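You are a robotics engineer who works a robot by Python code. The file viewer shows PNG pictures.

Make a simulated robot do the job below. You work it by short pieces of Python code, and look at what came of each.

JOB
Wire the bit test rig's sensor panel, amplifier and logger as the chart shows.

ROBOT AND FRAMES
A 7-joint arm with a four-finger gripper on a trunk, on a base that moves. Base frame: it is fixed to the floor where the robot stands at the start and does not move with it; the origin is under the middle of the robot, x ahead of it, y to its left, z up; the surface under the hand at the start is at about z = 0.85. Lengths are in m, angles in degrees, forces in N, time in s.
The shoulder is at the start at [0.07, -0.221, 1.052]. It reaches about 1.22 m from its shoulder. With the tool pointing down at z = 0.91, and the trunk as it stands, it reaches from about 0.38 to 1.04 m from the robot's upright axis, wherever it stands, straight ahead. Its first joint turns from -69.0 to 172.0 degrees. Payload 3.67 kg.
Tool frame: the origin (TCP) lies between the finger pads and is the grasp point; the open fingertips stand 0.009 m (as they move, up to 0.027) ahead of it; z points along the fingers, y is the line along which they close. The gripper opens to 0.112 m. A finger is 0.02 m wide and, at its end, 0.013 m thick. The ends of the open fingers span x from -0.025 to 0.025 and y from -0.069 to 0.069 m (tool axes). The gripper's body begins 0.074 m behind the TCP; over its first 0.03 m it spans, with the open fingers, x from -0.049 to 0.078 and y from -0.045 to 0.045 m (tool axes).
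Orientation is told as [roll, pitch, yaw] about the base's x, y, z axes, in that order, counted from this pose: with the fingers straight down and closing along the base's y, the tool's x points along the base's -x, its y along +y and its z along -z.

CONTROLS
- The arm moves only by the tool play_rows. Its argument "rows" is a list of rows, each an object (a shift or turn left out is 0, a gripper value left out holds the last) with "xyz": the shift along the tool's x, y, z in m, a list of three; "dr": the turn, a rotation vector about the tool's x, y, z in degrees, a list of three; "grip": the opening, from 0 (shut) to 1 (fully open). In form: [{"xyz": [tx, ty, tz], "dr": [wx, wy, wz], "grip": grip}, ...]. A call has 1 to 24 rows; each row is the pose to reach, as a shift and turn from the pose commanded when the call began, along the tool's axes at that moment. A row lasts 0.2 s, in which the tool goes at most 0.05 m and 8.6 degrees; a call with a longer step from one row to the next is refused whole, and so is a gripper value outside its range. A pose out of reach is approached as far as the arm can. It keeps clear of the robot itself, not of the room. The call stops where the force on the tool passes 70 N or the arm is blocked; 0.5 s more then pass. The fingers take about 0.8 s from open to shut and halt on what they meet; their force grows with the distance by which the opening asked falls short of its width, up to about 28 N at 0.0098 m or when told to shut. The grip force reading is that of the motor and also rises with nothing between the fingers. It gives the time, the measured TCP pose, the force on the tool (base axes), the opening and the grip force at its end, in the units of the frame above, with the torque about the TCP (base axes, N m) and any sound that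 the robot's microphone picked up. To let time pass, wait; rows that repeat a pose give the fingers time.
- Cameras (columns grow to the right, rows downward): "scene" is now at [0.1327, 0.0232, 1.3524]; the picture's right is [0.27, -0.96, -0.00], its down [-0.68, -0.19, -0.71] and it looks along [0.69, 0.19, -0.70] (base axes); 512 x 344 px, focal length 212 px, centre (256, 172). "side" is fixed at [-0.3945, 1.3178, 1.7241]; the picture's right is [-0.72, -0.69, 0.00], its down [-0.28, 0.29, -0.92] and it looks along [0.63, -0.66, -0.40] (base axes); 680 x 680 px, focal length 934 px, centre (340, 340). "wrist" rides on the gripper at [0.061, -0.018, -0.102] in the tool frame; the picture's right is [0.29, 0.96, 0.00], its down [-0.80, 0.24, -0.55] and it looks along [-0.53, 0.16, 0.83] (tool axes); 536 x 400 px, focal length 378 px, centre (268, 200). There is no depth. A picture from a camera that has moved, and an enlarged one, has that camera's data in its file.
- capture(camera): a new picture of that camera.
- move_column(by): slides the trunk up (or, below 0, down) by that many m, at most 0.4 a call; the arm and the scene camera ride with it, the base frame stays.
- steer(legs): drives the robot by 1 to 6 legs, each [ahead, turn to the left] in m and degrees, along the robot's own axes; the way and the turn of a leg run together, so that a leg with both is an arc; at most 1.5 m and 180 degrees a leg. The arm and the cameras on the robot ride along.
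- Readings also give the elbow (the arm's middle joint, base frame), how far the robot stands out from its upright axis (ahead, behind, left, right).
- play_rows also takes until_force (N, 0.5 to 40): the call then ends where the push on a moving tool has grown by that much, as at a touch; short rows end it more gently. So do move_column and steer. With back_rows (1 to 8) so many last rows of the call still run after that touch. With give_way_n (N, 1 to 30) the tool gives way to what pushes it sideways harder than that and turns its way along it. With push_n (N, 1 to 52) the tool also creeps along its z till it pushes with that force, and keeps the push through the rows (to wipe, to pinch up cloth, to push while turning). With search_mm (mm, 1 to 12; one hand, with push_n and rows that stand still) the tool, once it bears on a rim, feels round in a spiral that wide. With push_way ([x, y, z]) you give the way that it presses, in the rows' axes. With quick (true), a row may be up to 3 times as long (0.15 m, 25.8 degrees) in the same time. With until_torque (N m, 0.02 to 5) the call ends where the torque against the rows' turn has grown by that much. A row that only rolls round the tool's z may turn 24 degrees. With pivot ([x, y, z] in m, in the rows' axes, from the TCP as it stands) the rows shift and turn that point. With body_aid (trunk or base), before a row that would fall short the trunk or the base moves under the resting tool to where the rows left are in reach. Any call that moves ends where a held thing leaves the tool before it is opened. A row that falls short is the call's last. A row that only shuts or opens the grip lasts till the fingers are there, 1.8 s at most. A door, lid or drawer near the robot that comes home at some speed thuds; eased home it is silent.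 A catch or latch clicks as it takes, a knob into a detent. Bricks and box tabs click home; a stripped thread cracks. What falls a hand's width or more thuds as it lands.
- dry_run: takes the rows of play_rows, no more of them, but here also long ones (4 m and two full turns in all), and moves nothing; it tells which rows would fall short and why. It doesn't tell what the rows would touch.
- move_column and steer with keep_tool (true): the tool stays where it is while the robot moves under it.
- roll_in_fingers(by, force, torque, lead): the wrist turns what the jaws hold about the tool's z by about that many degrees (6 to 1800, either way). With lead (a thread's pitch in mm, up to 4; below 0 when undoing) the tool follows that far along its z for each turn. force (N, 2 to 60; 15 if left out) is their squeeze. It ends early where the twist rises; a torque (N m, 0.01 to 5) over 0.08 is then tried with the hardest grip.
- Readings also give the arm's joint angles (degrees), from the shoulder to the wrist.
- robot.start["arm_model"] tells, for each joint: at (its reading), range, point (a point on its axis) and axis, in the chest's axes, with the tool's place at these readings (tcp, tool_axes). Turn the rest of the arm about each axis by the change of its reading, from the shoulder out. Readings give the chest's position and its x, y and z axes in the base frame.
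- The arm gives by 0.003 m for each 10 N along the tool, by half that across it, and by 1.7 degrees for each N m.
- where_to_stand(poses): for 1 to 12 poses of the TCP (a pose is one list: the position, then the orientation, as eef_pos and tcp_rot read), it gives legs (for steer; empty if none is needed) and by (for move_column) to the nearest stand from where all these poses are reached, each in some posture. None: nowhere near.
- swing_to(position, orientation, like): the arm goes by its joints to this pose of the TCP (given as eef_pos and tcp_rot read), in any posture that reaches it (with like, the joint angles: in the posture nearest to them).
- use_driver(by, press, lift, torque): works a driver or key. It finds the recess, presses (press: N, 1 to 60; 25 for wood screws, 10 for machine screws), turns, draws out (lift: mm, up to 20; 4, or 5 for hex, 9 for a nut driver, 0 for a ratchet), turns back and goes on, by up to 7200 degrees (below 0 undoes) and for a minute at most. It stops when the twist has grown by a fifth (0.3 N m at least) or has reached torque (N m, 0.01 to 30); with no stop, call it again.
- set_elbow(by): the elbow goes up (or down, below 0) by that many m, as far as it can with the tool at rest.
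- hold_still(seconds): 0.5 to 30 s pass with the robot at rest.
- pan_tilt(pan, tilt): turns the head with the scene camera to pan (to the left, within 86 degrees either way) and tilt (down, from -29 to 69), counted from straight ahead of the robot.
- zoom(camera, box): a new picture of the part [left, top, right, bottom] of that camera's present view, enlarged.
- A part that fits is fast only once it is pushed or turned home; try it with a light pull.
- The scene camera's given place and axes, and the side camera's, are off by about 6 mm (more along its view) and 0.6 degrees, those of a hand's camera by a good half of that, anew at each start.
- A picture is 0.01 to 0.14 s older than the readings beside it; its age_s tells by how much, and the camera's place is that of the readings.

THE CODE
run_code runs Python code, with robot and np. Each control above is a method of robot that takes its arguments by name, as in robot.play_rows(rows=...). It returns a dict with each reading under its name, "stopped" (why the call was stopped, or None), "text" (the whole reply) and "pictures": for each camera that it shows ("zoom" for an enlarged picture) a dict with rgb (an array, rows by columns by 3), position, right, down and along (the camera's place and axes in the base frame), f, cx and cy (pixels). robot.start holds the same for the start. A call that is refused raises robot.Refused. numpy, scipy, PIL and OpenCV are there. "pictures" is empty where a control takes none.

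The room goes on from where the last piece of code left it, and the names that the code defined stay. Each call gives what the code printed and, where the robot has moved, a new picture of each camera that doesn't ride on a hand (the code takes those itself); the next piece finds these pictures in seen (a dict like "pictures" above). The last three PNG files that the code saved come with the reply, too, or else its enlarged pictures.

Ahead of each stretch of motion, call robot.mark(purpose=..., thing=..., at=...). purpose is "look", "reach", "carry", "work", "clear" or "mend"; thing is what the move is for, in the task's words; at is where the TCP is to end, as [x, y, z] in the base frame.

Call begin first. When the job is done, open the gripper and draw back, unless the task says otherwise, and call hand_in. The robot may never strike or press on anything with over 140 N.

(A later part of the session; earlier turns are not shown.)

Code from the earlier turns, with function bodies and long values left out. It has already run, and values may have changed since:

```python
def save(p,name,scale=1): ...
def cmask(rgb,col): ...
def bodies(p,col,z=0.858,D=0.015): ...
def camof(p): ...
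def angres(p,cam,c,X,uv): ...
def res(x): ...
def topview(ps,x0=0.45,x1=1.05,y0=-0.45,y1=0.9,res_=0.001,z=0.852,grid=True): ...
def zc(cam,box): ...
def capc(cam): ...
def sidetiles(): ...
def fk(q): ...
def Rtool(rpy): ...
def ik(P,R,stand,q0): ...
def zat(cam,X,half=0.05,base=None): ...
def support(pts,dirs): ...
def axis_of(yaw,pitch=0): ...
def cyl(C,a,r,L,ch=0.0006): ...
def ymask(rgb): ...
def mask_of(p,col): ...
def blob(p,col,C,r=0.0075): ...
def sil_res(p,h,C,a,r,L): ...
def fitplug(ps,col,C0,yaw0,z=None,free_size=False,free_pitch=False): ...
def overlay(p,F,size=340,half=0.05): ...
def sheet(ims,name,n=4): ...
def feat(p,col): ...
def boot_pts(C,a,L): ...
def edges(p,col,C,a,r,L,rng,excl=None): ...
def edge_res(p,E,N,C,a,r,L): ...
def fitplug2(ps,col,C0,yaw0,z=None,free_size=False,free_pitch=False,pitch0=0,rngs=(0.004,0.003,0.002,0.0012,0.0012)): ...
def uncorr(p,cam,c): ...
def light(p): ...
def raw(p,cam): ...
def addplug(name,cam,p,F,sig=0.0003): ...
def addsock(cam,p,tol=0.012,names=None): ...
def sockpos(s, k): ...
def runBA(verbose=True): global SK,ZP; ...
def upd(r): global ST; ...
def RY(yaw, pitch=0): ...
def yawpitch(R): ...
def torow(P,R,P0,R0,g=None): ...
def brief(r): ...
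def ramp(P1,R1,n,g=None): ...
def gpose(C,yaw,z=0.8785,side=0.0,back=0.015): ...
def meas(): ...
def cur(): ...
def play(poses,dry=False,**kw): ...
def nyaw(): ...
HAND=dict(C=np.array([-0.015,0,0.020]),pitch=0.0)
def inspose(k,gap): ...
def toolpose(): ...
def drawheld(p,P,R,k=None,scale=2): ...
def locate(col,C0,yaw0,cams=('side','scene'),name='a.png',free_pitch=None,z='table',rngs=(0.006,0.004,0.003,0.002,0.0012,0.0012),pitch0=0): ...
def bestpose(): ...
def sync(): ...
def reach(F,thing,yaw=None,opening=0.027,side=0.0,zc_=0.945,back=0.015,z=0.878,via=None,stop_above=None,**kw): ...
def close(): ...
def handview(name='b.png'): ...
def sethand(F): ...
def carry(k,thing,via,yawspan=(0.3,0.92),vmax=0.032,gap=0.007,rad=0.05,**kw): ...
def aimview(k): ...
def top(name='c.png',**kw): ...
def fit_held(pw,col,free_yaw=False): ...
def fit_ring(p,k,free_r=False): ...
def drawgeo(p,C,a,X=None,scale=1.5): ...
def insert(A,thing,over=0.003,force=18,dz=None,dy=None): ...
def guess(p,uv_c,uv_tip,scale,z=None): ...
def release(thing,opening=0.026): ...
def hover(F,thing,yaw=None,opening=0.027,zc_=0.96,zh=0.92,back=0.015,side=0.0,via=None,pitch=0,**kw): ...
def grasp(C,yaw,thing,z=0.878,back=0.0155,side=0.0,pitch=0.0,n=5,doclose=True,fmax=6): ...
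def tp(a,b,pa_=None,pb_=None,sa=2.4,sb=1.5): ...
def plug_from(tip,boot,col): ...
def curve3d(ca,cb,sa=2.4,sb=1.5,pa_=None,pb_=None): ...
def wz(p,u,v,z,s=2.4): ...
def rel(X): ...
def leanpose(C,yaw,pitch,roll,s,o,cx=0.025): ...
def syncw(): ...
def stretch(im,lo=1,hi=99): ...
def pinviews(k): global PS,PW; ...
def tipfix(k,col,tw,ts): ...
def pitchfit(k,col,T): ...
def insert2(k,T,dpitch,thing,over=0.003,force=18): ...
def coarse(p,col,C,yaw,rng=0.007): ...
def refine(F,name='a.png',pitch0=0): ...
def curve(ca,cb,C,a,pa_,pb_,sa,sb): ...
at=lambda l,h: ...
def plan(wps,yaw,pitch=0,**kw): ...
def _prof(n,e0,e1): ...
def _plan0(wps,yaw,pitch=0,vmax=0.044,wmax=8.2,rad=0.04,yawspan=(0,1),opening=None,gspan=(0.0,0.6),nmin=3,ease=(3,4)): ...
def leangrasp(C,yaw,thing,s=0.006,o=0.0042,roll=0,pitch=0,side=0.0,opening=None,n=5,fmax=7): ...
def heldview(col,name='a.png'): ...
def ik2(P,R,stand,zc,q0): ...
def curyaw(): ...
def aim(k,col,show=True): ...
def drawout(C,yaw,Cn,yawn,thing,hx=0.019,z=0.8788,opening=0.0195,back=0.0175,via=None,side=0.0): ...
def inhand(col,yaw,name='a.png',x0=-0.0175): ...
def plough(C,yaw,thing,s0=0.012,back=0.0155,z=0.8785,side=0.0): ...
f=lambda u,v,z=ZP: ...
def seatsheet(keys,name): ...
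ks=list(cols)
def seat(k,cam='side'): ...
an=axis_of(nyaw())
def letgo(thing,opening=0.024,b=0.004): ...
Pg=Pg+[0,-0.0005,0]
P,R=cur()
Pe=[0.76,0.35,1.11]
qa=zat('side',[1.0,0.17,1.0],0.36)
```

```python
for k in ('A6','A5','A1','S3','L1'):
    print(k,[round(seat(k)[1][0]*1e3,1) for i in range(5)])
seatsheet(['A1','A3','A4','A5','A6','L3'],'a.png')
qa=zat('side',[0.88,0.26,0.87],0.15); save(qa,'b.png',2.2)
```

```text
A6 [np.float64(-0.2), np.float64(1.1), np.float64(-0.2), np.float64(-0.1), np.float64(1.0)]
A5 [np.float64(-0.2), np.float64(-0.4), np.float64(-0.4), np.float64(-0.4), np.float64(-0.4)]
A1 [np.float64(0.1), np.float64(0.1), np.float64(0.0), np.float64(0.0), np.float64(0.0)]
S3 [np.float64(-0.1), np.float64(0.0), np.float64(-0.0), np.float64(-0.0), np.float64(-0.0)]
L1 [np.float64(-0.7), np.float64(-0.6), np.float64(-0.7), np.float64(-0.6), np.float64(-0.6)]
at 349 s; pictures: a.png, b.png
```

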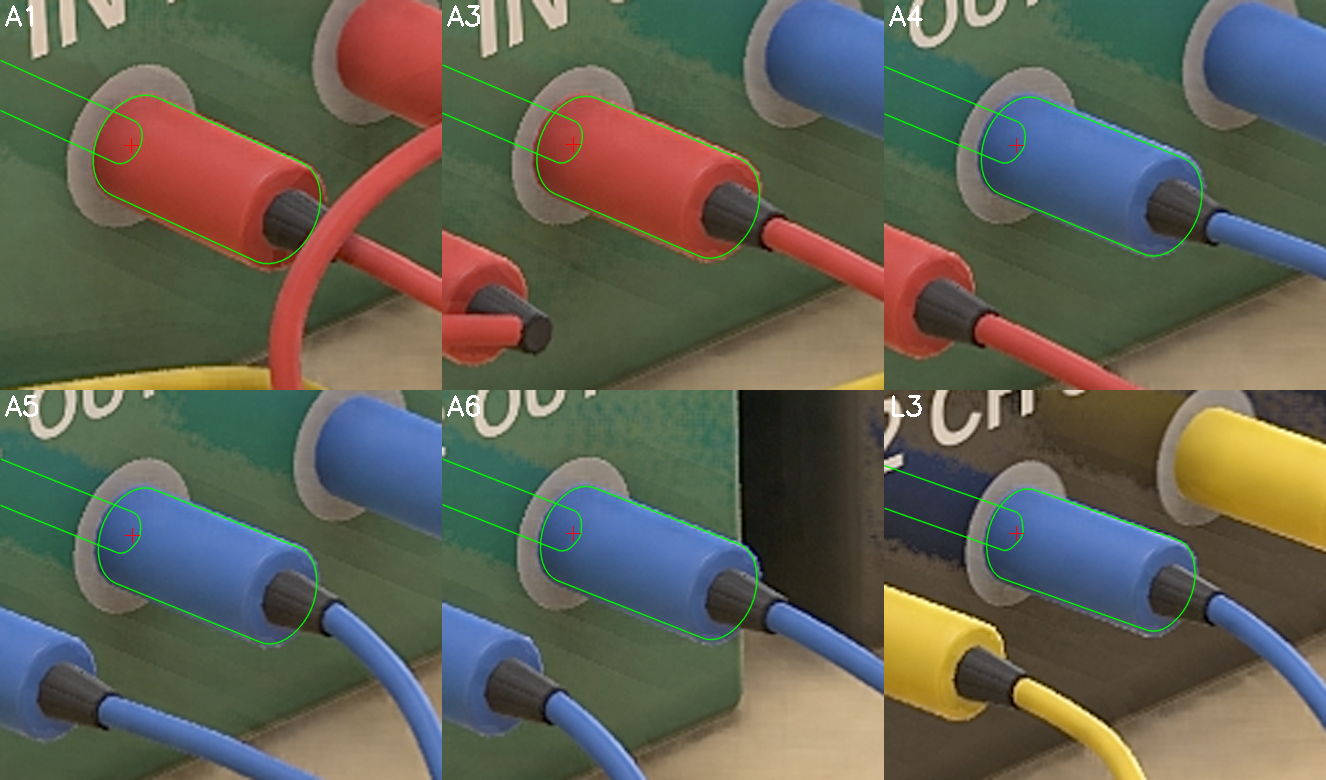

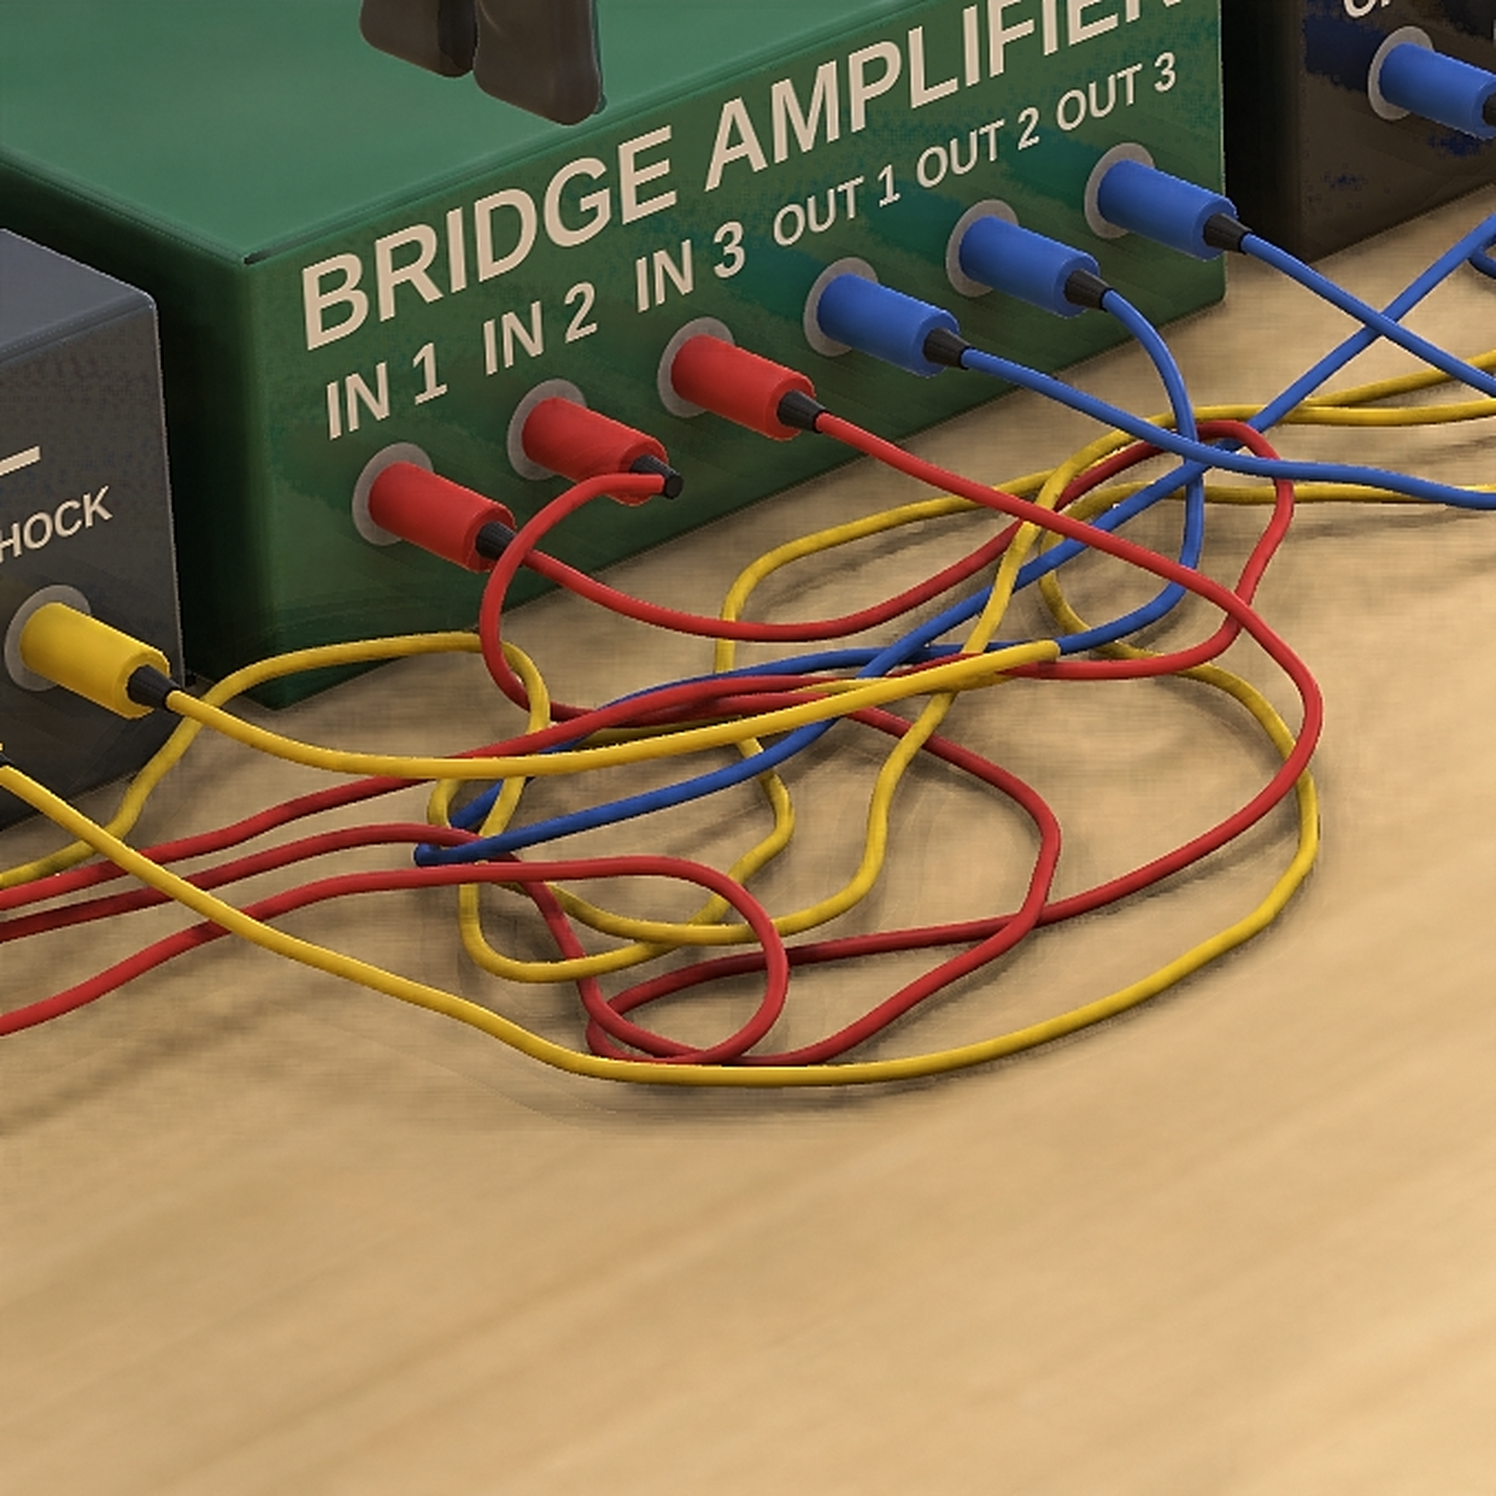

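Request:
hand_in()

```text
Handed in.
```

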